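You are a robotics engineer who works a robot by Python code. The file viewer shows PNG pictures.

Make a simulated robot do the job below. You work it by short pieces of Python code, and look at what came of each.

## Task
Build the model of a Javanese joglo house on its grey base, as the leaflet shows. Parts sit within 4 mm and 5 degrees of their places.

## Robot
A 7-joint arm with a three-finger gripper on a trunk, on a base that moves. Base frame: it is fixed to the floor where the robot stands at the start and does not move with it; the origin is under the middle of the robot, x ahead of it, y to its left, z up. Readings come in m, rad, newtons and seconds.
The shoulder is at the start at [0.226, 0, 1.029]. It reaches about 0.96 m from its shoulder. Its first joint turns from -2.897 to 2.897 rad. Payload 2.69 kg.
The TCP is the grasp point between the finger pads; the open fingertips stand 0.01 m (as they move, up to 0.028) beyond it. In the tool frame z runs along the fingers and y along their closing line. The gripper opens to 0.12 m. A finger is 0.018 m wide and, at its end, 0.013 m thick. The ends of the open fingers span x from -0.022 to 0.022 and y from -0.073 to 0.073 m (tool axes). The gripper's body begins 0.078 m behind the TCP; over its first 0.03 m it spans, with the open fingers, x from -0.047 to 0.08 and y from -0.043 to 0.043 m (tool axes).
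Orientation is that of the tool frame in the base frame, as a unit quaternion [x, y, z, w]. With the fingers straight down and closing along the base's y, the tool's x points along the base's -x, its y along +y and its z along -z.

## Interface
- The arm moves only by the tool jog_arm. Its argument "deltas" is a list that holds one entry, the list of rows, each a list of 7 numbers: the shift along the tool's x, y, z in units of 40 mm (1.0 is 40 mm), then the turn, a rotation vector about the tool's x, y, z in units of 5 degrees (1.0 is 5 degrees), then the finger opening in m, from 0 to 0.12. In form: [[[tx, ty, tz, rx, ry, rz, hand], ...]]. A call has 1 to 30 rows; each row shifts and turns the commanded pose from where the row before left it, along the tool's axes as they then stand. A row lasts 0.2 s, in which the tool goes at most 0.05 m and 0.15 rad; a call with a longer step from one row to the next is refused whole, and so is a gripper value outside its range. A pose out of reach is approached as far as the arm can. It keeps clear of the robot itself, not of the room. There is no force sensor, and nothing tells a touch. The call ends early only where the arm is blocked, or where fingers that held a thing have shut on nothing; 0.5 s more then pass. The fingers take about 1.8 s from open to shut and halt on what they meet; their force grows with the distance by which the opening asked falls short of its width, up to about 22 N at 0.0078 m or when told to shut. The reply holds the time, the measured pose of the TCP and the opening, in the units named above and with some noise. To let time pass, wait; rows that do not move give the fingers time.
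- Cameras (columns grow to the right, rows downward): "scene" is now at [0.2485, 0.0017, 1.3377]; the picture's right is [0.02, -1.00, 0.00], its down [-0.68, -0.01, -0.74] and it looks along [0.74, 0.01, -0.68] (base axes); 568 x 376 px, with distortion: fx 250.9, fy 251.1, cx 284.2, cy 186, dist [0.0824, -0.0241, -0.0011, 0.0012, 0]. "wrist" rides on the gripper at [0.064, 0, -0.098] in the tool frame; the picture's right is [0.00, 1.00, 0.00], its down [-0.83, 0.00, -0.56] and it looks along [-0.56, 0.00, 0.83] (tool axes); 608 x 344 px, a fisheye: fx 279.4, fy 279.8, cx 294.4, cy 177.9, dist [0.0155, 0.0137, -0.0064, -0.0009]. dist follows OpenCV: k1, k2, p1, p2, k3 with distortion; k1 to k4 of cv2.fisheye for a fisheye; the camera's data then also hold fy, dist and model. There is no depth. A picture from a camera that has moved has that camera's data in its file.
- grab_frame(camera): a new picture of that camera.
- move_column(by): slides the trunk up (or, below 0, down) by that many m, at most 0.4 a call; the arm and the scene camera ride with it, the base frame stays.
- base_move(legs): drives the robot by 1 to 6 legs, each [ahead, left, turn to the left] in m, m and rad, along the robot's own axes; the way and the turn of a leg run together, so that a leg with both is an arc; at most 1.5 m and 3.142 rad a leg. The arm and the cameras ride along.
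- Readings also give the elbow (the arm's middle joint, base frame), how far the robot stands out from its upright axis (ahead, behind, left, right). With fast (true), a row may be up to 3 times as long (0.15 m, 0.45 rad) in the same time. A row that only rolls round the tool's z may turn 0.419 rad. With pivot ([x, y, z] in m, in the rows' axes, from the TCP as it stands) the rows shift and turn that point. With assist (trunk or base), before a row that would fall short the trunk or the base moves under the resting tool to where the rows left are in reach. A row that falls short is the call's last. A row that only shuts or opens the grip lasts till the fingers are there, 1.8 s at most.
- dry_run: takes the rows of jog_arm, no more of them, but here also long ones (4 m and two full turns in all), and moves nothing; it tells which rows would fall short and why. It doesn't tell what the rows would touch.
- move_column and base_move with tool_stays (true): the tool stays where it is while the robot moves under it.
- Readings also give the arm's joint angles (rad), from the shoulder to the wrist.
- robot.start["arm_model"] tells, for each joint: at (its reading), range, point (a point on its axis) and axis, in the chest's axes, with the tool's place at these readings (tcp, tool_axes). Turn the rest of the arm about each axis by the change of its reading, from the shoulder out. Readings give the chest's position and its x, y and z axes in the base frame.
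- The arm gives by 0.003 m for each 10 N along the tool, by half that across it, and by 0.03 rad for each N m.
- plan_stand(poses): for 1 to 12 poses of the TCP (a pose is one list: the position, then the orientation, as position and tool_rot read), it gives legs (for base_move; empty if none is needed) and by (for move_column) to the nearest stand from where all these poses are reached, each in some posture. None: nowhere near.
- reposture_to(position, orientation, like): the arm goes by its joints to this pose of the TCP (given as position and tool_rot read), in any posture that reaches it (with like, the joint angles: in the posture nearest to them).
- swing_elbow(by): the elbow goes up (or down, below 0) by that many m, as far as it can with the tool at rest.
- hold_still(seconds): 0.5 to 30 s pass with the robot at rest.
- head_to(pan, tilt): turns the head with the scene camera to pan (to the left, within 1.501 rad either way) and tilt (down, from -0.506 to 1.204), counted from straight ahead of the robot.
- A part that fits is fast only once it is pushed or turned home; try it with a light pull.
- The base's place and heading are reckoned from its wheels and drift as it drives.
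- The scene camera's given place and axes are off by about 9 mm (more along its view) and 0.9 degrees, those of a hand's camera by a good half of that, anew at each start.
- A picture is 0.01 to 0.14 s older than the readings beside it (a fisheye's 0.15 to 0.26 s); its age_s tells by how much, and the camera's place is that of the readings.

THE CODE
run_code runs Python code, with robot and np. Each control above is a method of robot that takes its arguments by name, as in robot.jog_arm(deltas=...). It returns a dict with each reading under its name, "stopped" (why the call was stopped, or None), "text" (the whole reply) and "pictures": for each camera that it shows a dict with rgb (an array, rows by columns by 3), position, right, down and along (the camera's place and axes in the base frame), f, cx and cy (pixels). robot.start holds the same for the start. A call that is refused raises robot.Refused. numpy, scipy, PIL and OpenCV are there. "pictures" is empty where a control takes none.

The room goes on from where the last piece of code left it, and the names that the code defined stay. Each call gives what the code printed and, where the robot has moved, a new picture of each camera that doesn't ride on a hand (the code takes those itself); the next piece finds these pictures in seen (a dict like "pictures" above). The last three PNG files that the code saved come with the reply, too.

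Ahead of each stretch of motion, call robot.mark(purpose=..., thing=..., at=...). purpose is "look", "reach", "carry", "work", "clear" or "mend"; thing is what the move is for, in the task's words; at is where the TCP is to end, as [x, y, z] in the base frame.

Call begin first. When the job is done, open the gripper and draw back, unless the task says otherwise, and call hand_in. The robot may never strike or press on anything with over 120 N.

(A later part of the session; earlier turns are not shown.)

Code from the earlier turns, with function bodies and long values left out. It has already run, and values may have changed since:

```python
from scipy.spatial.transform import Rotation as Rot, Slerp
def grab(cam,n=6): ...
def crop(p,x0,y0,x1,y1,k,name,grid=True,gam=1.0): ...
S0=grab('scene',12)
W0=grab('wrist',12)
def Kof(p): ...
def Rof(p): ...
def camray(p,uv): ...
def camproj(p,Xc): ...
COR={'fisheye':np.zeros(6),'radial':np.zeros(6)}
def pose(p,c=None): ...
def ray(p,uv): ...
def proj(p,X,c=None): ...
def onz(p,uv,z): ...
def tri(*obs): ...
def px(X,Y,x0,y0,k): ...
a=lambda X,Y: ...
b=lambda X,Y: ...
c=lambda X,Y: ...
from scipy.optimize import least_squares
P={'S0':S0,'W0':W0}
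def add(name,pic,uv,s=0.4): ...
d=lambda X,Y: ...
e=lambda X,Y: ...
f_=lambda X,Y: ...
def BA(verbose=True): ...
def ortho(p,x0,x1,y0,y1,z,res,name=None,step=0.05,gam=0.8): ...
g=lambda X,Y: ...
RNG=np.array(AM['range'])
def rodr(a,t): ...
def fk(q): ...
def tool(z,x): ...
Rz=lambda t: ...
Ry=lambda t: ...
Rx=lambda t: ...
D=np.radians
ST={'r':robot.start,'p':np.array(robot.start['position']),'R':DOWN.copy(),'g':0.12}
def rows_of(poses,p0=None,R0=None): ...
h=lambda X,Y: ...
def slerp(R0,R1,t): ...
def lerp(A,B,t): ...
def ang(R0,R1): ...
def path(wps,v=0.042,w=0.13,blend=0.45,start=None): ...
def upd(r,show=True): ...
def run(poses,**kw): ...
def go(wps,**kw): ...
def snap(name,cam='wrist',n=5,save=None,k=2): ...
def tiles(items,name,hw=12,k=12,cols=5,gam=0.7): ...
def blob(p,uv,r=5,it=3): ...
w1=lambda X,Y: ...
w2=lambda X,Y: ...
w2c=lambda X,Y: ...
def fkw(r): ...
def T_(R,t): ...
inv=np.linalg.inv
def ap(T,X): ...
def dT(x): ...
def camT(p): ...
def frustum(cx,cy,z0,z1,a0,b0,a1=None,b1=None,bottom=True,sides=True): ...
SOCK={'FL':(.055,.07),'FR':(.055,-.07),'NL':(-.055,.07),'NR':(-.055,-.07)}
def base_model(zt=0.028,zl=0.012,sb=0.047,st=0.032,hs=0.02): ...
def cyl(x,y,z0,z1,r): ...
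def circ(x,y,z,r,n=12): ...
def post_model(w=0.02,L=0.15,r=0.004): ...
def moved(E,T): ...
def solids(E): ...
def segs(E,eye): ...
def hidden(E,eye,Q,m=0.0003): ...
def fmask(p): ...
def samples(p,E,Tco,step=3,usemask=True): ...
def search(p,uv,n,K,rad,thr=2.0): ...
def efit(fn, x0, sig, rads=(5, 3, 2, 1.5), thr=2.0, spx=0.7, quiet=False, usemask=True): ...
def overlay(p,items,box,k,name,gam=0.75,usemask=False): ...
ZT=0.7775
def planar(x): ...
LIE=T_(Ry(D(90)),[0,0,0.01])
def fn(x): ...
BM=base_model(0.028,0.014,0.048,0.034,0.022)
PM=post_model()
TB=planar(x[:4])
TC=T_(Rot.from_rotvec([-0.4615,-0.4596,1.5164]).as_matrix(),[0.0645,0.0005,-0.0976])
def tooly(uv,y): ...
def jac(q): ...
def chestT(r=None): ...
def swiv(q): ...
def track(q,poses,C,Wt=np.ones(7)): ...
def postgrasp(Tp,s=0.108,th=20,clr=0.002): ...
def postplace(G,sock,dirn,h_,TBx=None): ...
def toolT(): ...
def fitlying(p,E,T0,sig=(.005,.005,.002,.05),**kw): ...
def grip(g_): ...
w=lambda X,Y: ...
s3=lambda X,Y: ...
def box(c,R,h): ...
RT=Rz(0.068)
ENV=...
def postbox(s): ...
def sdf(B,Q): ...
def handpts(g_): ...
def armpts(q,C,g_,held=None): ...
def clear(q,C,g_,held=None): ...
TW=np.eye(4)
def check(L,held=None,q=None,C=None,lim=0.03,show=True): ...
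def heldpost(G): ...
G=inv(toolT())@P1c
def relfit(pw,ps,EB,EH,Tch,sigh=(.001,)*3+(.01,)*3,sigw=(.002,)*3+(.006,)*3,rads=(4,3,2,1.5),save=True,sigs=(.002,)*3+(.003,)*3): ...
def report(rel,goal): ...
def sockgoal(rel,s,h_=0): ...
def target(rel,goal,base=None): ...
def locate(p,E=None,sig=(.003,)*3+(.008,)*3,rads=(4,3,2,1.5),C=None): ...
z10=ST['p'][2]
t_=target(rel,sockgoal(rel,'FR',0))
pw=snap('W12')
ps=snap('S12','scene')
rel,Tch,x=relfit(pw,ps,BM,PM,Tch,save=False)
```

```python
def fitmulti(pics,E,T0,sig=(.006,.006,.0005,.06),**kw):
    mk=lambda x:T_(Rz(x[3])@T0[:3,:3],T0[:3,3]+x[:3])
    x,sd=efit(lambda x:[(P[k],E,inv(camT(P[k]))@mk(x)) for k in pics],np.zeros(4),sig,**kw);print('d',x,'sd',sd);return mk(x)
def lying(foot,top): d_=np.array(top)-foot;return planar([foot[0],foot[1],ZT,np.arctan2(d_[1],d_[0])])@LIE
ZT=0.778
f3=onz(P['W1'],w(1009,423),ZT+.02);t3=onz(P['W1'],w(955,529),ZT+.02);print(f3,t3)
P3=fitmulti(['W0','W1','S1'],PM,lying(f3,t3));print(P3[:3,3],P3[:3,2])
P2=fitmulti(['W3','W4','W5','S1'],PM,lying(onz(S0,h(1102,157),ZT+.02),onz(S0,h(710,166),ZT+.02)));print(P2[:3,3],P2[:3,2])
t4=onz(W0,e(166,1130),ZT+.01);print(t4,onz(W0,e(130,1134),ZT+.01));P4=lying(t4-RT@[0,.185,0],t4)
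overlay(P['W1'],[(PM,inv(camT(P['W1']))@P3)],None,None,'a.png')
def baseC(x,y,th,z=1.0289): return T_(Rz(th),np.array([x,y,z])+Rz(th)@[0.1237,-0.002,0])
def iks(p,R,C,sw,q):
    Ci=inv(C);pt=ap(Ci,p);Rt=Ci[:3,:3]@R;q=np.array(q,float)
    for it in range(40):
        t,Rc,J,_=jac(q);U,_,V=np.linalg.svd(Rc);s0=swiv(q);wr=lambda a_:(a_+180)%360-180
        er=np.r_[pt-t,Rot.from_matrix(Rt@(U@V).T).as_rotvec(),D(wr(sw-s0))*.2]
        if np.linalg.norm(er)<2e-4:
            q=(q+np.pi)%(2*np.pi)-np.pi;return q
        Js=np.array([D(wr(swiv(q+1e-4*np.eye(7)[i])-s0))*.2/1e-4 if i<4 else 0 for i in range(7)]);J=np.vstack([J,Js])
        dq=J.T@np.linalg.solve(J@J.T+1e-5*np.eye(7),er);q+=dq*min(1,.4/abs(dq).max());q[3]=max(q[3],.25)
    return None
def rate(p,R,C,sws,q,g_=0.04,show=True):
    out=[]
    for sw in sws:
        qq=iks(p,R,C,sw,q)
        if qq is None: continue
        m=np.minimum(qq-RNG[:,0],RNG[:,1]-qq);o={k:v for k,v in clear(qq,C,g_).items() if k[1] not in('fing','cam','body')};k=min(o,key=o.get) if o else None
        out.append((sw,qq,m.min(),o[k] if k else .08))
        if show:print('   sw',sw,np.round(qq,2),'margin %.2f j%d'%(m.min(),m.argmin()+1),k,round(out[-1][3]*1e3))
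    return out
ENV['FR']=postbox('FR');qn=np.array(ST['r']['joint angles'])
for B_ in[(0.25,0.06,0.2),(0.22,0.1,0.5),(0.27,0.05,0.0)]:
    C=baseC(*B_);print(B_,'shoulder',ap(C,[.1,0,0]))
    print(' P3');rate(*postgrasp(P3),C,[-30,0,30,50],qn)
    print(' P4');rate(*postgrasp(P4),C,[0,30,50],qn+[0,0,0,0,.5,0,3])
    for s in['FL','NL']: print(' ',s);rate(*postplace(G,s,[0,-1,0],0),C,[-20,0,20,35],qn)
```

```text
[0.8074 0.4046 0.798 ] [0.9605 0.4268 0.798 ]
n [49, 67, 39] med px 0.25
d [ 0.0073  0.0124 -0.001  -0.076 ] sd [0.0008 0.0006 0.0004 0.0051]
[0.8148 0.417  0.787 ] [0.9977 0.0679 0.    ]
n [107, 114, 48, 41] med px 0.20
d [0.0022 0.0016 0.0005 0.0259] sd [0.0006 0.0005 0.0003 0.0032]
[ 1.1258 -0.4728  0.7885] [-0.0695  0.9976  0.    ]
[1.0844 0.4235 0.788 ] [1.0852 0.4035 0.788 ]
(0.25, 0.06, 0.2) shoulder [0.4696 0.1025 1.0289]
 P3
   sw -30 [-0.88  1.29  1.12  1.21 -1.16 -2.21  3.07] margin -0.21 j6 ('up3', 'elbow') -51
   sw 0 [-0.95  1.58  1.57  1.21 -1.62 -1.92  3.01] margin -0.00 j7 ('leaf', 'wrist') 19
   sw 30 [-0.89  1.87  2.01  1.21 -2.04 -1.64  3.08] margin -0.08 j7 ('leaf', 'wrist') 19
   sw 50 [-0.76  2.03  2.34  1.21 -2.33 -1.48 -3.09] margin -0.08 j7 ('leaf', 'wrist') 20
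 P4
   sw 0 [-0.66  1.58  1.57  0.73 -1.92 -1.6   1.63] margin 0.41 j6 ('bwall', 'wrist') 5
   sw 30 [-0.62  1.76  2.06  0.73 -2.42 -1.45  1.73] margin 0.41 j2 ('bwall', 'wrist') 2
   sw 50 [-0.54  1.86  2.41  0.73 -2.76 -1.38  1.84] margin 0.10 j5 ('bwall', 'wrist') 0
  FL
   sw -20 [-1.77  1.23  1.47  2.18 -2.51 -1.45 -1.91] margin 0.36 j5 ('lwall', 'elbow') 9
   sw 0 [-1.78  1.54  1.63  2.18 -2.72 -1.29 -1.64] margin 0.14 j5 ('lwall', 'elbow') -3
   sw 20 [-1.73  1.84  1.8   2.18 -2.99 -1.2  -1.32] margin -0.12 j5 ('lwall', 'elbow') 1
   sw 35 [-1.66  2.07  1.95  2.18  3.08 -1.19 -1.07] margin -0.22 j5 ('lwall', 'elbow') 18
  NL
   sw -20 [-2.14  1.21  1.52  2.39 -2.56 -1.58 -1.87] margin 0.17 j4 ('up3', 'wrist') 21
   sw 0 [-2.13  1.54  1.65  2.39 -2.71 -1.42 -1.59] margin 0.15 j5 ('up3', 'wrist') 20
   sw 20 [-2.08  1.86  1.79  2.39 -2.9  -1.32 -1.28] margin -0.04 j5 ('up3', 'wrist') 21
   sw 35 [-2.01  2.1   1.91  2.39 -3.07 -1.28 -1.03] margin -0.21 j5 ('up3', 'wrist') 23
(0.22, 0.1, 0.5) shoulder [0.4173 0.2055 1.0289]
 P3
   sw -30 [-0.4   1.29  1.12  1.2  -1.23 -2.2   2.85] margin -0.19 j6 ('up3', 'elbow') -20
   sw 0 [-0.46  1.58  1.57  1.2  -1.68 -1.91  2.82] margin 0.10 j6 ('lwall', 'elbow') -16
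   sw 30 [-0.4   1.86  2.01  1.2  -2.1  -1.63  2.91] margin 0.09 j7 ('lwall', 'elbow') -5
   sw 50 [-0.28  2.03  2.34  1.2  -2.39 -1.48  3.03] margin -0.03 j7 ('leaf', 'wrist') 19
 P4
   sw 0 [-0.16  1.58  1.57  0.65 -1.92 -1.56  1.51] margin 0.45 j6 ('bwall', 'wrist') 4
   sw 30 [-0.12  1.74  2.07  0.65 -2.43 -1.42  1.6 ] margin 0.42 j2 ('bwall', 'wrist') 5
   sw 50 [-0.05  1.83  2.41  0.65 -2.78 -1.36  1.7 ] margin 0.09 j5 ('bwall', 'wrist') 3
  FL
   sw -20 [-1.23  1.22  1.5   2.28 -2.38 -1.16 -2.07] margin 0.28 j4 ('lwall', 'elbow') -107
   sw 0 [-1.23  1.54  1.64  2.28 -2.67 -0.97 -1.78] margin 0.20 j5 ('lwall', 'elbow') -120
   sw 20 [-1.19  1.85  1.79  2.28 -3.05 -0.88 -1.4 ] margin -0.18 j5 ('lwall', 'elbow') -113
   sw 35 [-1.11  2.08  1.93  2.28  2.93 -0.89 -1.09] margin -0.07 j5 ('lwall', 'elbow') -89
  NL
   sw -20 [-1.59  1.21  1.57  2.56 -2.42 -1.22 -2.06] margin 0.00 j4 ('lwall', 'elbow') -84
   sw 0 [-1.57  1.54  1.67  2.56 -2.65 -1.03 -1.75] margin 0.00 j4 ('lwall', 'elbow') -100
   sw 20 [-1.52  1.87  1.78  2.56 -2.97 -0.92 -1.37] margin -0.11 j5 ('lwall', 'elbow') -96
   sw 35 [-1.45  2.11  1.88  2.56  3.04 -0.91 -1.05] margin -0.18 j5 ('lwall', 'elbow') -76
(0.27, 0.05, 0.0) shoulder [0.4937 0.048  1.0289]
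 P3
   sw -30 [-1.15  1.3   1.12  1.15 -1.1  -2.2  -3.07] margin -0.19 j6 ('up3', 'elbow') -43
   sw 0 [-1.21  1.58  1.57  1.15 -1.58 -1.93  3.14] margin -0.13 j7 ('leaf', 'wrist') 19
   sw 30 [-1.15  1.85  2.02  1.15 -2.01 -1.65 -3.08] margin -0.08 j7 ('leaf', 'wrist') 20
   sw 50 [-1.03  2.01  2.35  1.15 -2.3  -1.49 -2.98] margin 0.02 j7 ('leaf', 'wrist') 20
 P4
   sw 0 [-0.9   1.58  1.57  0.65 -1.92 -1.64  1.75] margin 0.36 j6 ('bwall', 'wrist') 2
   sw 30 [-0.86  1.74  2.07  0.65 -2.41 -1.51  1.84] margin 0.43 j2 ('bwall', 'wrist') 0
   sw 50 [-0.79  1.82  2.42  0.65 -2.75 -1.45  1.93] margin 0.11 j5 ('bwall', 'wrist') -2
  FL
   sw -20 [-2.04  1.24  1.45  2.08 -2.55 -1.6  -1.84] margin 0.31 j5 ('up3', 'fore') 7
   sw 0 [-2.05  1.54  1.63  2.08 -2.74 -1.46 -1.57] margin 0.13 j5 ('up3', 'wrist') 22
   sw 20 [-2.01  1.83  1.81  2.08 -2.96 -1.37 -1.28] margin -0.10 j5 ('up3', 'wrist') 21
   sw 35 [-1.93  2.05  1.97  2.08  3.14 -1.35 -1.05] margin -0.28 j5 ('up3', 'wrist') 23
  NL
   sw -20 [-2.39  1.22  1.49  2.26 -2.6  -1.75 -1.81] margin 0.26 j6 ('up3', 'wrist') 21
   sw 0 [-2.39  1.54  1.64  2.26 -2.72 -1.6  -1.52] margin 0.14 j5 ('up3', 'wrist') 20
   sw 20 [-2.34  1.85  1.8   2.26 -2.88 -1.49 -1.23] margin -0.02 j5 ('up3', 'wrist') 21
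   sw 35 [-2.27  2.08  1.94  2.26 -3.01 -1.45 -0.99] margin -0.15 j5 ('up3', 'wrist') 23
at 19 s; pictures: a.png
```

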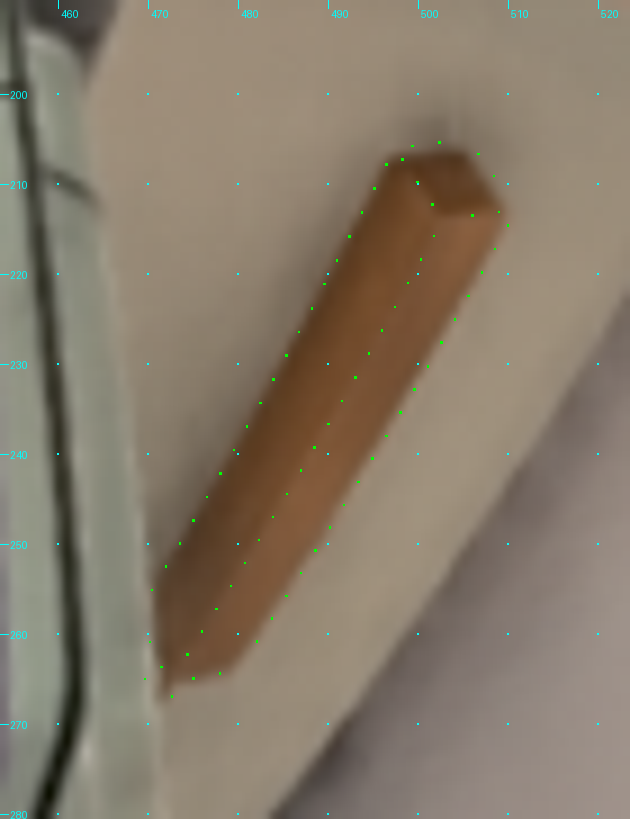

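```python
p=P['W12'];crop(p,400,100,608,344,5,'a.png',gam=1.2);crop(P['W5'],400,100,608,344,5,'b.png',gam=1.2)
print(onz(P['W5'],[w(1000,572),w(950,550),w(1150,670)],0.02))
for z in[0.3,0.6,0.8]:print(onz(P['W5'],[w(1216,440),w(1216,340),w(1150,670)],z))
for z in[0.2,0.3,0.4]:print(onz(S0,[s3(860,1058),s3(690,1127),s3(1035,1127)],z))
```

```text
[[-0.1383 -0.1344  0.02  ]
 [-0.0088 -0.194   0.02  ]
 [-0.6078  0.175   0.02  ]]
[[-0.7882 -0.3053  0.3   ]
 [-1.1113 -0.6518  0.3   ]
 [-0.2425  0.1596  0.3   ]]
[[-0.1798 -0.137   0.6   ]
 [-0.3744 -0.3457  0.6   ]
 [ 0.1489  0.1431  0.6   ]]
[[ 0.2258 -0.0247  0.8   ]
 [ 0.1168 -0.1416  0.8   ]
 [ 0.4098  0.1321  0.8   ]]
[[ 0.5282  0.0101  0.2   ]
 [ 0.4536  0.213   0.2   ]
 [ 0.4683 -0.2016  0.2   ]]
[[ 0.5029  0.0092  0.3   ]
 [ 0.4349  0.1943  0.3   ]
 [ 0.4483 -0.1839  0.3   ]]
[[ 0.4776  0.0083  0.4   ]
 [ 0.4161  0.1756  0.4   ]
 [ 0.4282 -0.1662  0.4   ]]
at 19 s; pictures: a.png, b.png
```

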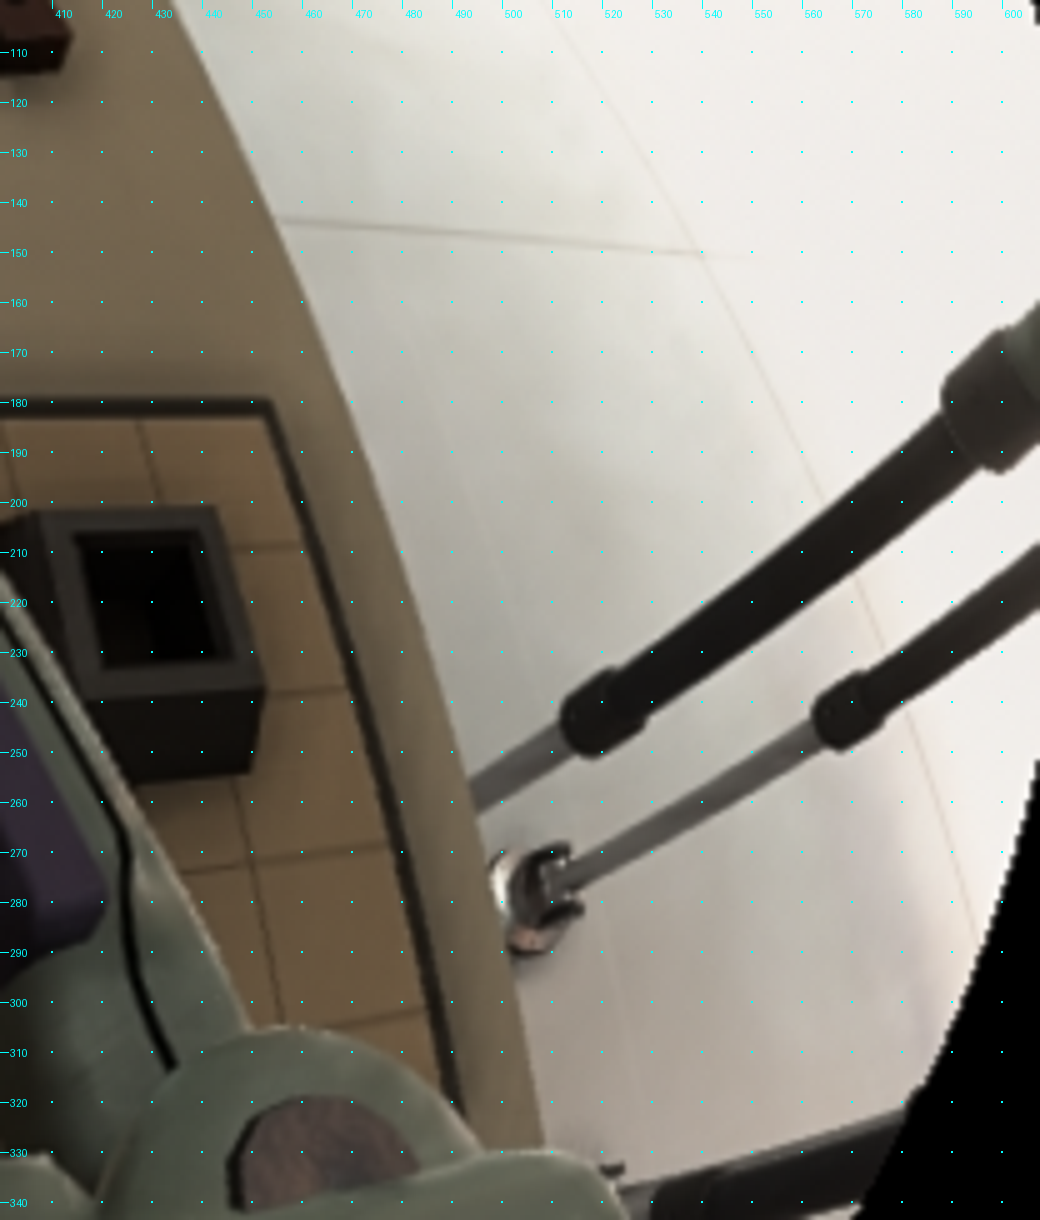

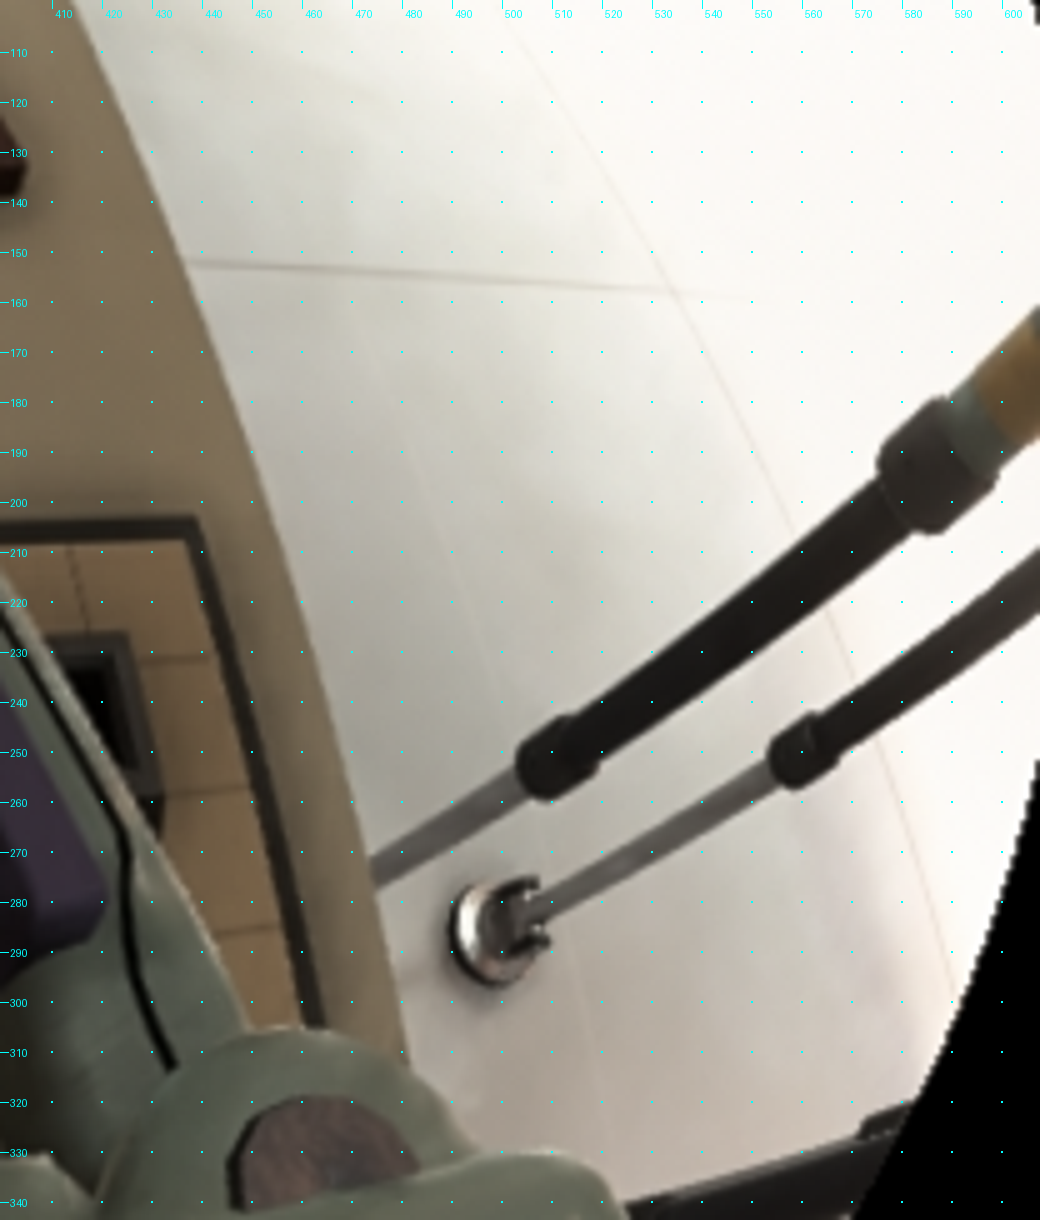

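```python
def cur(): return (ST['p'],ST['R'],ST['g'])
def ride(pz,C0,C1):
    T=C1@inv(C0)@T_(pz[1],pz[0]);return (T[:3,3],T[:3,:3],pz[2])
pg3,Rg3=postgrasp(P3,s=0.108,th=18)
G3=inv(T_(Rg3,pg3))@P3
p0,R0=ST['p']+[0,0,.0035],ST['R']
Rpre=tool([0.1,-0.25,-1],[0.8,-0.6,0])
L1=path([(p0-R0[:,2]*0.09+[0,0,.01],R0,.045),((0.62,0.33,1.01),Rpre,.045)],start=(p0,R0,.045))
q1=check(L1);print(ap(chestT(),fk(q1)[2][[3,5]]))
CB=baseC(0.222,0.0024,0)
for sw in[0,15,30]:
    print('--',sw);q2=iks(*L1[-1][:2],chestT(),sw,q1);print(q2,ap(chestT(),fk(q2)[2][3]))
    L2=path([(pg3+[-.01,-.005,.1],Rg3,.042),(pg3,Rg3,.04)],start=ride(L1[-1],chestT(),CB));q3=check(L2,q=q2,C=CB)
    pp,Rp=postplace(G3,'FL',[0,-1,0],0.035)
    L3=path([(pg3+[-.02,0,.14],Rg3,0),((0.80,0.32,1.04),slerp(Rg3,Rp,.55),0),(pp+[0,.02,.05],Rp,0),(pp-[0,0,.035],Rp,0)],start=L2[-1]);q4=check(L3,heldpost(G3),q=q3,C=CB)
```

```text
rows 13 ikerr 0.0001 q [-1.61  1.95  1.42  1.5  -2.19 -1.65 -2.49] swiv 9 margin [1.25 0.22 1.14 1.05 0.41 0.36 0.51] maxdq 0.08 
    {'up3/fore': (26, 0), 'FR/fing': (11, 0)}
[[0.2466 0.3345 1.1658]
 [0.5973 0.3868 1.2373]]
-- 0
[-1.5866  1.8389  1.313   1.4959 -2.0779 -1.74   -2.5474] [0.2534 0.3456 1.133 ]
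rows 11 ikerr 0.0001 q [-0.98  1.67  1.84  0.68 -1.76 -1.79 -2.87] swiv 16 margin [1.29 0.28 0.73 0.64 0.8  0.13 0.12] maxdq 0.18 
    {'leaf/fing': (17, 6), 'leaf/cam': (24, 5), 'leaf/body': (17, 6), 'leaf/wrist': (19, 9), 'table/fing': (4, 10)}
rows 22 ikerr 0.0001 q [-1.83  1.04  1.21  1.83 -2.42 -1.81 -1.96] swiv -36 margin [1.04 0.27 0.74 0.66 0.32 0.09 0.12] maxdq 0.14 
    {'table/fing': (19, 0), 'table/held': (12, 0), 'lwall/wrist': (13, 13), 'leaf/wrist': (20, 0), 'leaf/held': (21, 6), 'base/held': (-24, 21), 'up3/fore': (-22, 21), 'up2/fore': (2, 21), 'up3/body': (21, 21), 'up3/wrist': (19, 21)}
-- 15
[-1.6181  2.0143  1.4944  1.4958 -2.2607 -1.593  -2.4468] [0.2445 0.3257 1.1859]
rows 11 ikerr 0.0001 q [-0.96  1.74  2.05  0.68 -1.97 -1.72 -2.85] swiv 29 margin [1.27 0.13 0.52 0.64 0.61 0.21 0.15] maxdq 0.18 
    {'leaf/fing': (17, 6), 'leaf/cam': (24, 5), 'leaf/body': (17, 6), 'leaf/wrist': (19, 9), 'table/fing': (4, 10)}
rows 22 ikerr 0.0001 q [-1.89  1.24  1.4   1.83 -2.56 -1.68 -1.79] swiv -21 margin [0.98 0.14 0.52 0.66 0.19 0.18 0.15] maxdq 0.14 
    {'table/fing': (19, 0), 'table/held': (12, 0), 'lwall/wrist': (13, 13), 'leaf/wrist': (20, 0), 'leaf/held': (21, 6), 'base/held': (-24, 21), 'up3/body': (21, 21), 'up3/fore': (3, 21), 'up3/wrist': (16, 21)}
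-- 30
[-1.6137  2.192   1.6891  1.4958 -2.4583 -1.4675 -2.3207] [0.247  0.2968 1.2351]
rows 11 ikerr 0.0001 q [-0.93  1.79  2.21  0.68 -2.12 -1.67 -2.82] swiv 38 margin [1.27 0.   0.36 0.64 0.45 0.26 0.17] maxdq 0.18 
    {'leaf/fing': (17, 6), 'leaf/cam': (24, 5), 'leaf/body': (17, 6), 'leaf/wrist': (20, 9), 'table/fing': (4, 10)}
rows 22 ikerr 0.0001 q [-1.9   1.41  1.54  1.83 -2.68 -1.59 -1.64] swiv -8 margin [0.96 0.04 0.36 0.66 0.07 0.23 0.18] maxdq 0.14 
    {'table/fing': (19, 0), 'table/held': (12, 0), 'lwall/wrist': (13, 13), 'leaf/wrist': (20, 0), 'leaf/held': (21, 6), 'base/held': (-24, 21), 'up3/body': (21, 21), 'up3/wrist': (15, 21), 'up3/fore': (23, 21)}
at 19 s; pictures: none, as the robot has not moved
```

```python
pg3,Rg3=postgrasp(P3,s=0.12,th=20);G3=inv(T_(Rg3,pg3))@P3
CB=baseC(0.222,0.04,0)
Rpre=tool([0.05,-0.25,-1],[0.85,-0.5,0])
L1=path([(p0-R0[:,2]*0.09+[0,0,.01],R0,.045),((0.61,0.32,1.01),Rpre,.045)],start=(p0,R0,.045));q1=check(L1)
q2=iks(*L1[-1][:2],chestT(),17,q1);print(q2,ap(chestT(),fk(q2)[2][3]))
L2=path([(pg3+[-.015,0,.1],Rg3,.042),(pg3,Rg3,.04)],start=ride(L1[-1],chestT(),CB));q3=check(L2,q=q2,C=CB)
pp,Rp=postplace(G3,'FL',[0,-1,0],0.035)
L3=path([(pg3+[-.035,0,.13],Rg3,0),((0.78,0.28,1.04),slerp(Rg3,Rp,.5),0),(pp+[0,.0,.05],Rp,0),(pp-[0,0,.035],Rp,0)],start=L2[-1]);q4=check(L3,heldpost(G3),q=q3,C=CB)
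robot.mark(purpose='clear',thing='first post',at=[0.61,0.32,1.01])
run([(p0,R0,0.0),(p0,R0,0.045)]+L1)
snap('W13',save='a.png');snap('S13','scene',save='b.png',k=3)
```

```text
rows 14 ikerr 0.0001 q [-1.61  1.98  1.45  1.52 -2.23 -1.66 -2.61] swiv 12 margin [1.25 0.18 1.12 1.03 0.41 0.35 0.39] maxdq 0.09 
    {'up3/fore': (26, 0), 'FR/fing': (11, 0)}
[-1.6207  2.0408  1.5089  1.5202 -2.2862 -1.6151 -2.5736] [0.2439 0.3217 1.194 ]
rows 10 ikerr 0.0001 q [-0.92  1.75  2.06  0.73 -1.99 -1.74 -2.93] swiv 30 margin [1.27 0.11 0.51 0.69 0.59 0.19 0.07] maxdq 0.18 
    {'leaf/fing': (24, 5), 'leaf/body': (25, 5), 'leaf/wrist': (24, 8), 'table/fing': (4, 9)}
rows 22 ikerr 0.0001 q [-1.89  1.23  1.37  1.96 -2.53 -1.61 -1.88] swiv -23 margin [0.98 0.09 0.52 0.61 0.22 0.18 0.05] maxdq 0.16 
    {'table/fing': (19, 0), 'table/held': (11, 0), 'leaf/body': (29, 3), 'leaf/wrist': (23, 0), 'leaf/held': (20, 5), 'up3/held': (17, 8), 'base/held': (-24, 21), 'up3/body': (28, 21), 'up3/fore': (11, 21)}
t 23.3 stopped None pos [0.609  0.3184 1.0107] err mm [-1.  -1.6  0.7] deg [-0.41 -0.02  0.23] grip 0.045 
  q [-1.616, 1.948, 1.41, 1.524, -2.199, -1.691, -2.635] elbow [0.2469, 0.334, 1.1677] base [0.0016, 0.0024, -0.001] chest [0.126, 0.0002, 1.0271]
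at 23 s; pictures: scene, a.png, b.png
```

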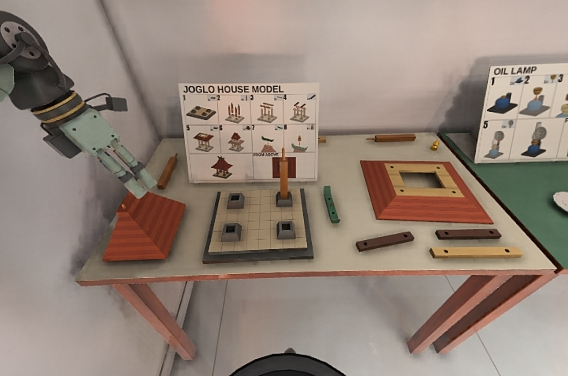

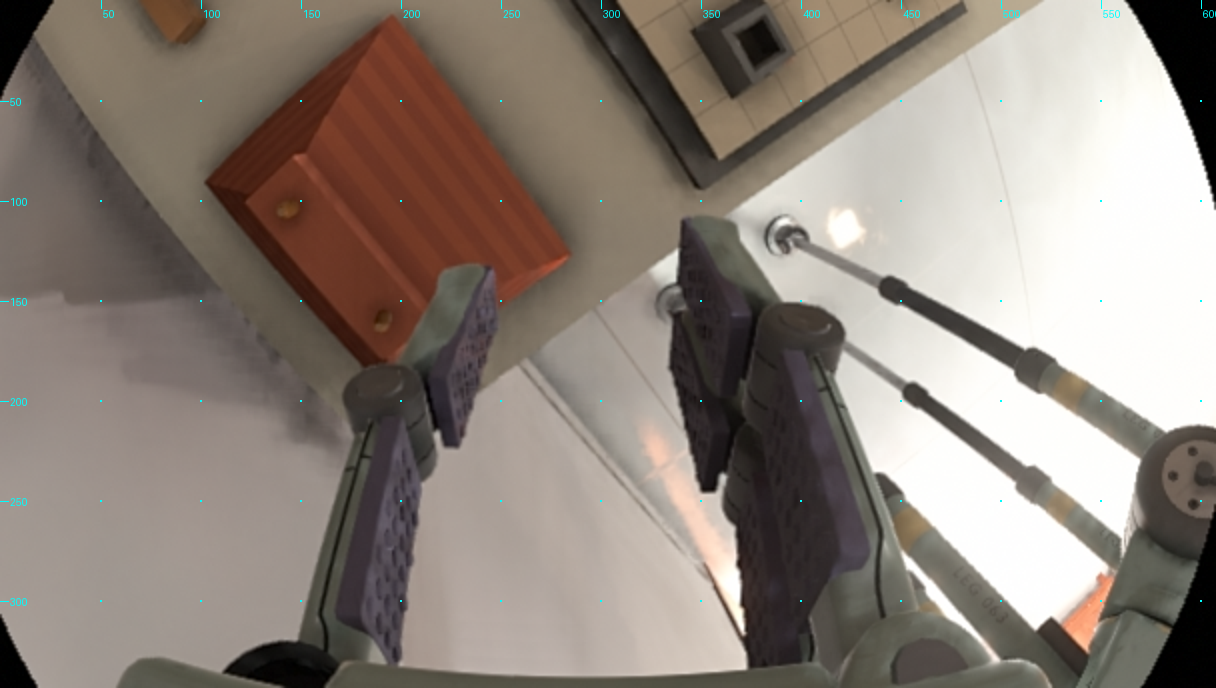

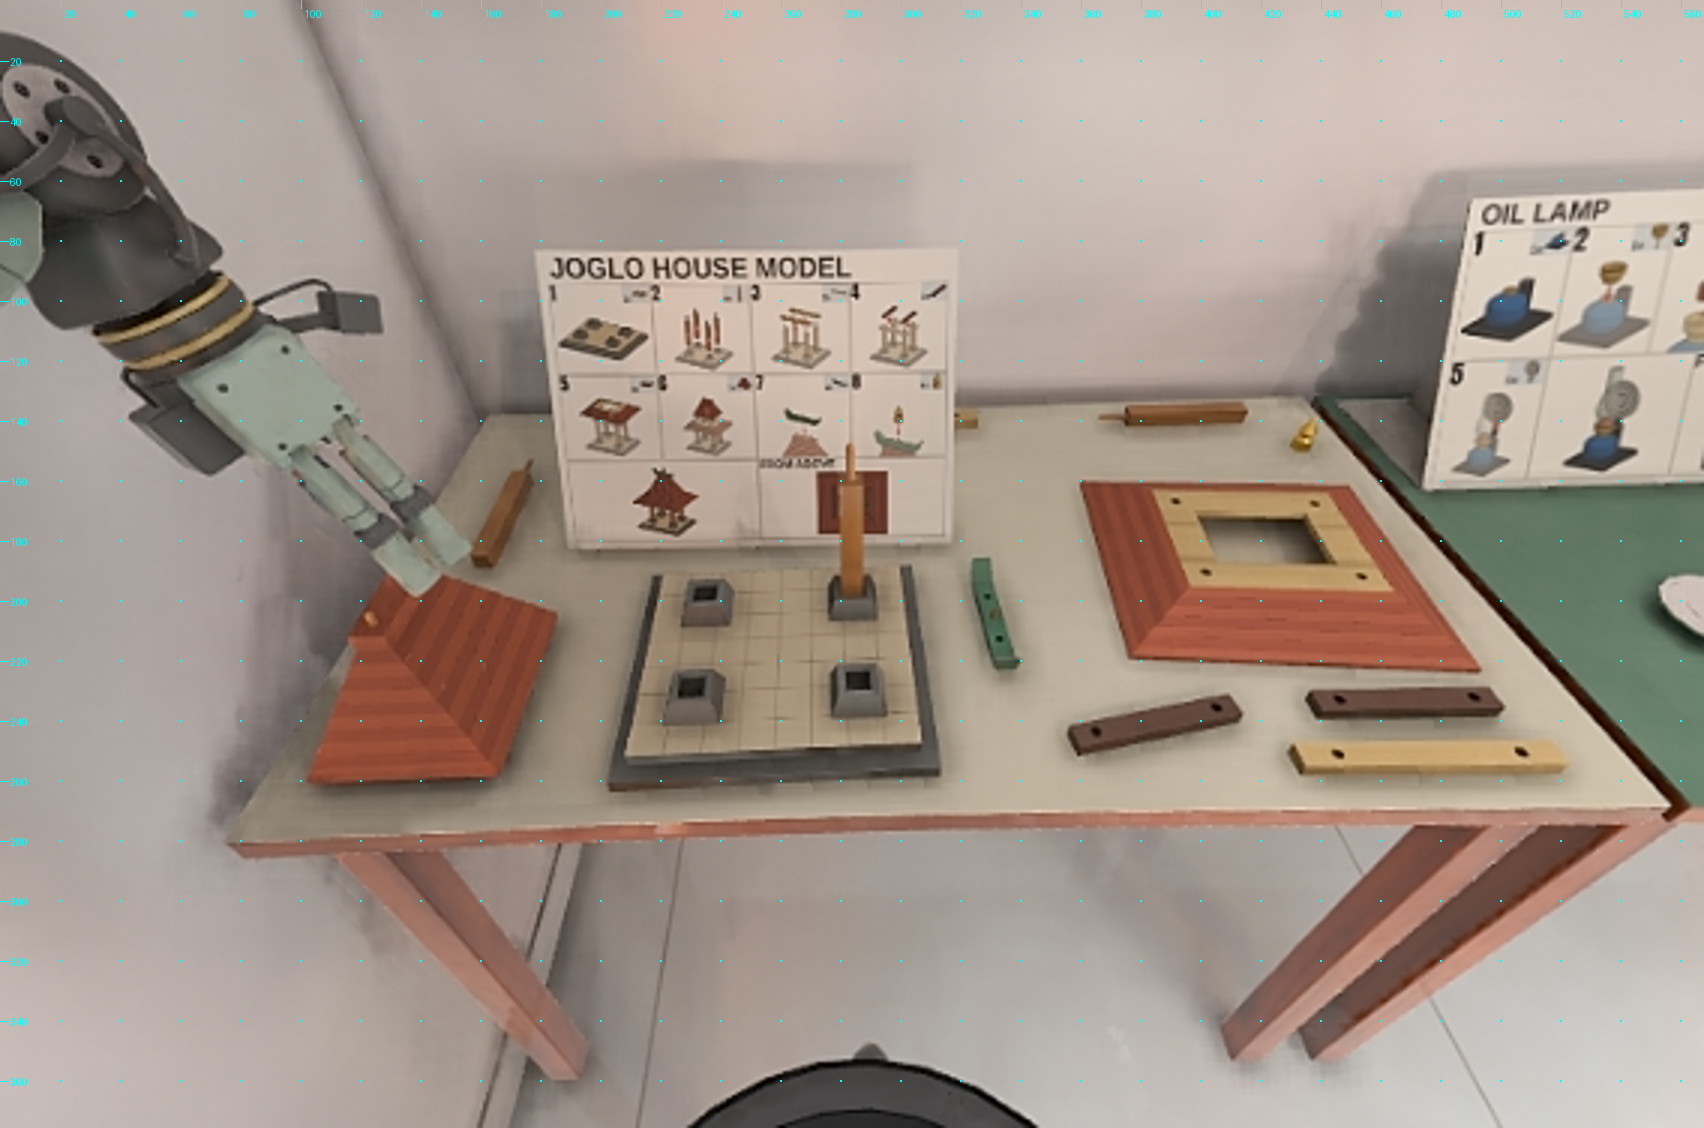

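```python
import io,contextlib
def quiet(f,*a_,**k):
    with contextlib.redirect_stdout(io.StringIO()): return f(*a_,**k)
ks=['W0','W1','W2','W5','W6','W9','W10','W11','W13','S1','S6','S13']
PN={k:inv(TB)@quiet(locate,P[k]) for k in ks}
def lg(T): return np.r_[T[:3,3],Rot.from_matrix(T[:3,:3]).as_rotvec()]
def rs(x):
    Tb=planar(x[:4]);r=[x[4:10]/[.003,.003,.003,.006,.006,.006],x[10:16]/[.007,.007,.007,.011,.011,.011]]
    for k in ks:
        C=T_(*pose(P[k],x[4:10] if k[0]=='W' else x[10:16]));r.append(lg(inv(C)@Tb@PN[k])/([.0007]*3+[.0025]*3))
    return np.concatenate(r)
s=least_squares(rs,np.r_[TB[:3,3],.079,COR['fisheye'],COR['radial']],x_scale=.001);print(s.x[:4],s.x[4:10],s.x[10:]);print(np.sqrt(np.diag(inv(s.jac.T@s.jac))));print(np.round(s.fun[12:].reshape(-1,6),1))
sh=planar(s.x[:4])@inv(TB);TB=planar(s.x[:4]);COR['fisheye']=s.x[4:10];COR['radial']=s.x[10:16];P2,P3,P4=sh@P2,sh@P3,sh@P4;ZT=TB[2,3]
_hp=handpts
def handpts(g_): return _hp(g_)+[(-.055,y_,z_,.018,'body') for y_ in(-.01,.01) for z_ in(-.115,-.14)]
def bT(r): x_,y_,t_=r['robot x, y, heading'];return T_(Rz(t_),[x_,y_,0])
def chestT(r=None):
    r=r or ST['r'];C=np.array(r['chest axes']).T;U,_,V=np.linalg.svd(C);return TW@T_(U@V,r['chest position'])
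def upd(r,show=True):
    ST['r']=r; pm=ap(TW,r['position']);Rm=TW[:3,:3]@Rot.from_quat(r['tool_rot']).as_matrix(); ST['pm']=pm;ST['Rm']=Rm
    if show: print('t',r['time'],'stopped',r['stopped'],'pos',pm,'err mm',np.round((pm-ST['p'])*1e3,1),'deg',np.round(np.degrees(Rot.from_matrix(Rm@ST['R'].T).as_rotvec()),2),'grip',r['gripper_width'],'\n  q',r['joint angles'],'sw %.0f'%swiv(np.array(r['joint angles'])),'elbow',r['elbow'],'chest',r['chest position'])
def xfp(p,T):
    p['position']=ap(T,p['position'])
    for k in['right','down','along']:p[k]=T[:3,:3]@p[k]
def snap(name,cam='wrist',n=5,save=None,k=2):
    p=grab(cam,n);xfp(p,TW); p['r']=ST['r']; p['cmd']=(ST['p'].copy(),ST['R'].copy()); P[name]=p
    if save: crop(p,0,0,p['rgb'].shape[1],p['rgb'].shape[0],k,save,gam=0.8)
    return p
def mark(purpose,thing,at): robot.mark(purpose=purpose,thing=thing,at=[round(float(v),4) for v in ap(inv(TW),at)])
def setT(T): ST['p'],ST['R']=T[:3,3].copy(),T[:3,:3].copy()
def drive(legs,**kw):
    B0=bT(ST['r']);r=robot.base_move(legs=legs,**kw)
    if not kw: setT(TW@bT(r)@inv(B0)@inv(TW)@toolT())
    upd(r);print(r['robot x, y, heading'],r['chest axes'],r['stands out']);return r
def reloc(name,rads=(6,4,2,1.5),extra=[]):
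    global TW
    p=snap(name,'scene');C=camT(p);B=TW@bT(ST['r']);mk=lambda x:B@planar([x[0],x[1],0,x[2]])@inv(B)
    x,sd=efit(lambda x:[(p,BM+extra,inv(mk(x)@C@dT(x[3:]))@TB)],np.zeros(9),[.02,.02,.03]+[.0005]*3+[.001]*3,rads=rads);print('reloc',x,sd[:3])
    T=mk(x);TW=T@TW;xfp(p,T);setT(T@toolT());upd(ST['r'],False);overlay(p,[(BM+extra,inv(camT(p))@TB)],(0,0,568,376),3,'a.png');print('base in world',lg(TW@bT(ST['r'])))
mark('reach','post left of the leaflet',ST['p']+[.22,.015,0])
r=drive([[0.22,0.015,0.0]]);reloc('S14')
```

```text
[0.6863 0.0905 0.7805 0.0806] [ 0.0015 -0.0016 -0.0037 -0.0018  0.002   0.0018] [ 0.0009  0.0032 -0.0087 -0.0069 -0.0192 -0.0067]
[0.0004 0.0004 0.0005 0.0011 0.0004 0.0003 0.0006 0.0008 0.0008 0.0012 0.0007 0.0005 0.0007 0.0014 0.0016 0.0016]
[[-0.4  0.9  0.9 -0.6 -0.3 -0.4]
 [ 0.1 -1.6 -1.5 -1.6  0.8  0. ]
 [ 1.3 -0.2 -0.  -2.2  0.5  0.9]
 [ 0.  -0.6 -1.2  2.5 -1.1 -0.1]
 [ 0.2 -0.9 -0.9  0.4 -0.4 -0.1]
 [-1.5  0.9  1.   1.4  1.1 -1.1]
 [-0.4  0.2  1.5  1.   0.4 -0.1]
 [ 0.1  0.4  1.3 -0.3  0.1 -1.6]
 [ 0.7  0.7 -1.2 -0.8 -0.8  2.6]
 [-0.1 -2.2  0.3 -1.  -0.1 -0. ]
 [ 0.5  1.5 -0.3  0.6 -0.3  0.2]
 [-0.4  0.8 -0.1  0.3 -0.1 -0.3]]
t 26.1 stopped None pos [0.8286 0.3337 1.0103] err mm [ 0.8 -1.7  0.3] deg [0.12 0.07 0.04] grip 0.045 
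  q [-1.607, 1.902, 1.365, 1.531, -2.147, -1.726, -2.665] sw 5 elbow [0.4673, 0.3534, 1.1534] chest [0.3452, 0.0153, 1.029]
[0.2194, 0.0178, -0.001] [[1.0, -0.0006, -0.0003], [0.0006, 1.0, 0.0], [0.0003, 0.0, 1.0]] [0.685, 0.306, 0.433, 0.306]
n [775] med px 0.12
reloc [-0.0013  0.      0.0003  0.      0.0002  0.0002  0.      0.     -0.    ] [0.0007 0.0009 0.0014]
base in world [ 0.2181  0.0178  0.      0.      0.     -0.0007]
at 26 s; pictures: scene, a.png
```

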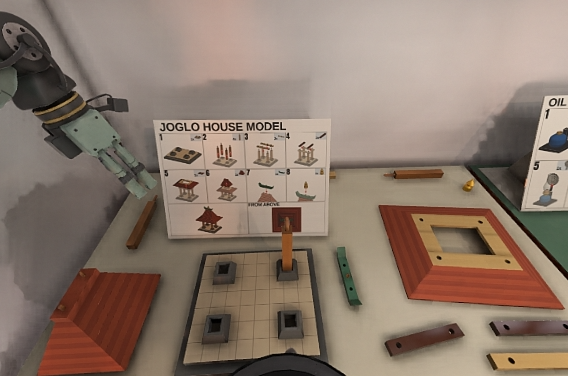

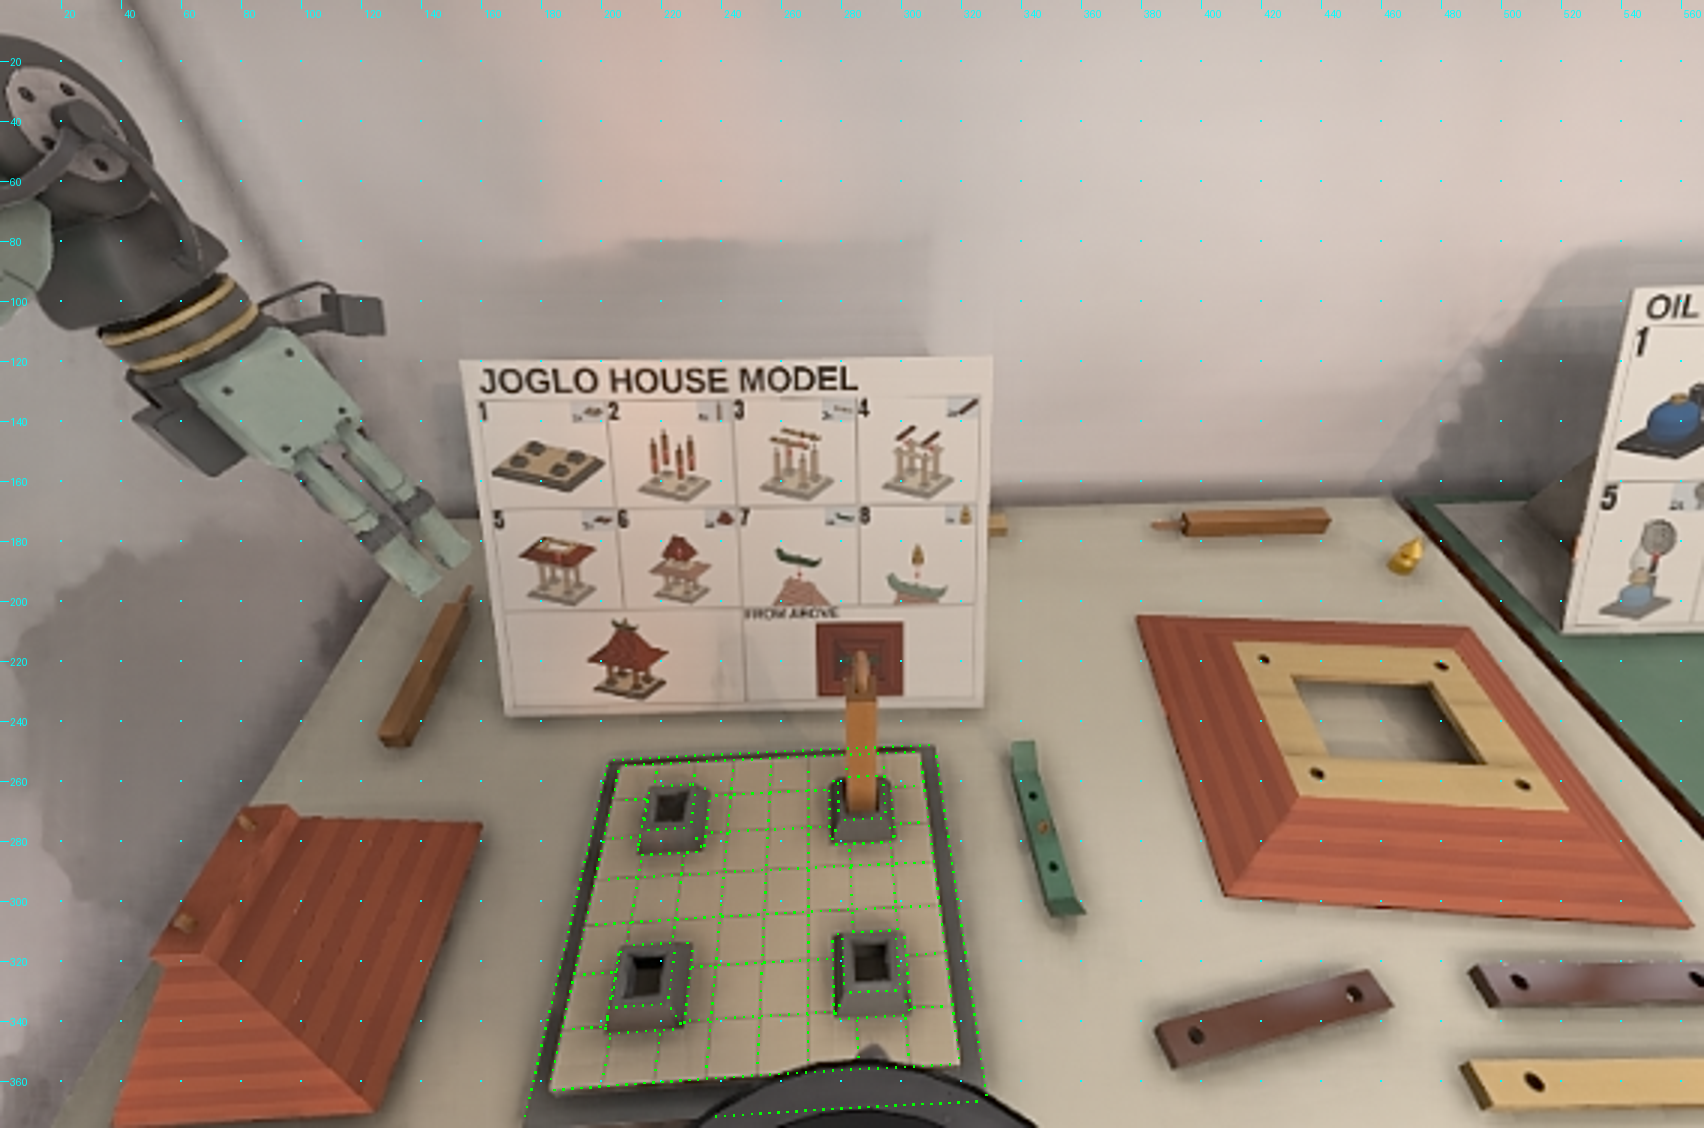

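```python
TB=inv(sh)@TB;P2,P3,P4=[inv(sh)@T for T in(P2,P3,P4)];ZT=TB[2,3]
COR['fisheye']=np.array([0.0,-0.0011,-0.0001,-0.0019,0.002,0.0017]);COR['radial']=np.array([0.0015,0.0041,-0.0056,-0.0062,-0.0174,-0.0063])
TCc=TC@dT(COR['fisheye'])
reloc('S14')
for n,u,v in[('TL',g(35,40),s3(459,361)),('TR',g(1443,30),s3(993,356)),('BL',g(140,1030),s3(505,717)),('BR',g(1420,1015),s3(983,706))]: print(n,tri((S0,u),(P['S14'],v)))
P3=fitmulti(['W0','W1','S1','S14','W13'],PM,P3);print(P3[:3,3],P3[:3,2])
pg3,Rg3=postgrasp(P3,s=0.12,th=20);G3=inv(T_(Rg3,pg3))@P3
qn=np.array(ST['r']['joint angles'])
for sw in[5,20]:
    q2=iks(ST['p'],ST['R'],chestT(),sw,qn);print(q2,ap(chestT(),fk(q2)[2][3]))
    L2=path([(pg3+[-.03,0,.1],Rg3,.042),(pg3,Rg3,.04)]);q3=check(L2,q=q2)
print(robot.dry_run(deltas=[rows_of(L2)])['text'])
crop(P['S14'],150,115,335,240,8,'a.png',False)
```

```text
n [776] med px 0.11
reloc [ 0.0004 -0.0005  0.0001  0.      0.0003  0.0003 -0.0002 -0.      0.    ] [0.0007 0.0009 0.0014]
base in world [ 0.2185  0.0173  0.      0.      0.     -0.0006]
TL (array([0.9935, 0.3436, 1.0434]), [array([-0.1, -0.1]), array([0.2, 0.1])])
TR (array([ 1.0197, -0.075 ,  1.0413]), [array([-0.,  0.]), array([ 0., -0.])])
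BL (array([0.8449, 0.3384, 0.7828]), [array([0.1, 0. ]), array([-0.1, -0. ])])
BR (array([ 0.8723, -0.0827,  0.7754]), [array([ 0.1, -0. ]), array([-0.1,  0. ])])
n [49, 67, 40, 59, 5] med px 0.17
d [ 0.0011  0.0013 -0.0002 -0.0024] sd [0.0006 0.0005 0.0004 0.0039]
[0.8159 0.4183 0.7868] [0.9978 0.0656 0.    ]
[-1.6086  1.8984  1.3626  1.5265 -2.1448 -1.73   -2.6593] [0.4662 0.3545 1.1517]
rows 10 ikerr 0.0001 q [-0.87  1.67  1.91  0.52 -1.8  -1.82 -2.82] swiv 20 margin [1.28 0.24 0.66 0.49 0.73 0.12 0.1 ] maxdq 0.21 
    {'leaf/fing': (25, 5), 'leaf/body': (23, 5), 'leaf/wrist': (25, 8), 'leaf/fore': (27, 9), 'table/fing': (4, 9)}
[-1.632   2.0779  1.5428  1.5265 -2.3247 -1.5876 -2.5475] [0.4605 0.3307 1.2047]
rows 10 ikerr 0.0001 q [-0.85  1.71  2.11  0.52 -2.   -1.77 -2.8 ] swiv 32 margin [1.26 0.08 0.46 0.49 0.55 0.19 0.14] maxdq 0.21 
    {'leaf/fing': (25, 5), 'leaf/body': (23, 5), 'leaf/wrist': (26, 8), 'leaf/fore': (27, 9), 'table/fing': (4, 9)}
every row is in reach
at 26 s; pictures: scene, a.png
```

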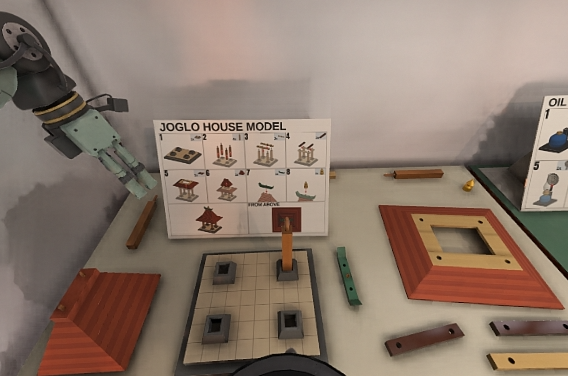

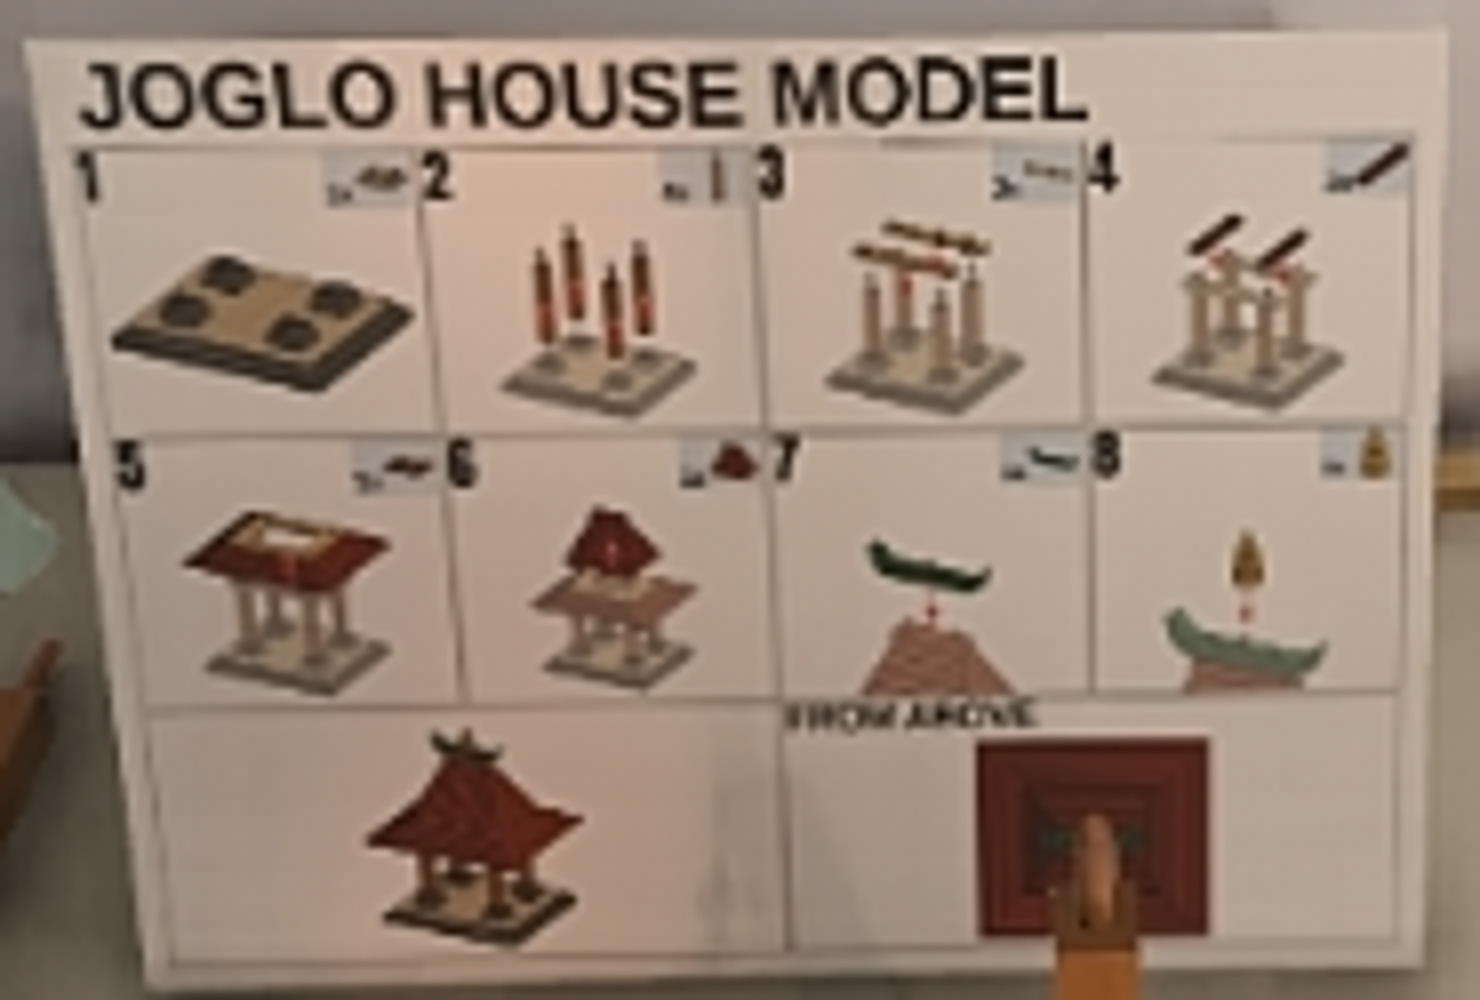

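```python
def seen_at(p,T): # pose of an object as the commanded tool frame sees it
    return T_(p['cmd'][1],p['cmd'][0])@TCc@inv(camT(p))@T
mark('reach','post left of the leaflet',pg3)
L=path([(pg3+[-.035,0,.11],Rg3,.042),(pg3+[0,0,.04],Rg3,.042)]);check(L);run(L)
p=snap('W15',save='a.png');P3b=fitlying(p,PM,P3);overlay(p,[(PM,inv(camT(p))@P3b)],None,None,'b.png');print(postgrasp(seen_at(p,P3b),s=.12)[0]-pg3)
```

```text
rows 10 ikerr 0.0001 q [-0.86  1.72  1.9   0.5  -1.81 -1.88 -2.8 ] swiv 20 margin [1.27 0.23 0.67 0.46 0.73 0.1  0.11] maxdq 0.20 
    {'leaf/fing': (30, 6), 'leaf/body': (29, 5)}
t 28.7 stopped None pos [0.9435 0.425  0.853 ] err mm [ 0.4 -1.6  0.4] deg [ 0.13 -0.05  0.32] grip 0.0424 
  q [-0.866, 1.705, 1.843, 0.504, -1.763, -1.892, -2.815] sw 17 elbow [0.7043, 0.2684, 1.0654] chest [0.3457, 0.0153, 1.0291]
n [147] med px 0.16
d [0.0011 0.0007 0.0018 0.0019] sd [0.0004 0.0001 0.0003 0.001 ]
[0.0007 0.0013 0.0012]
at 29 s; pictures: scene, a.png, b.png
```

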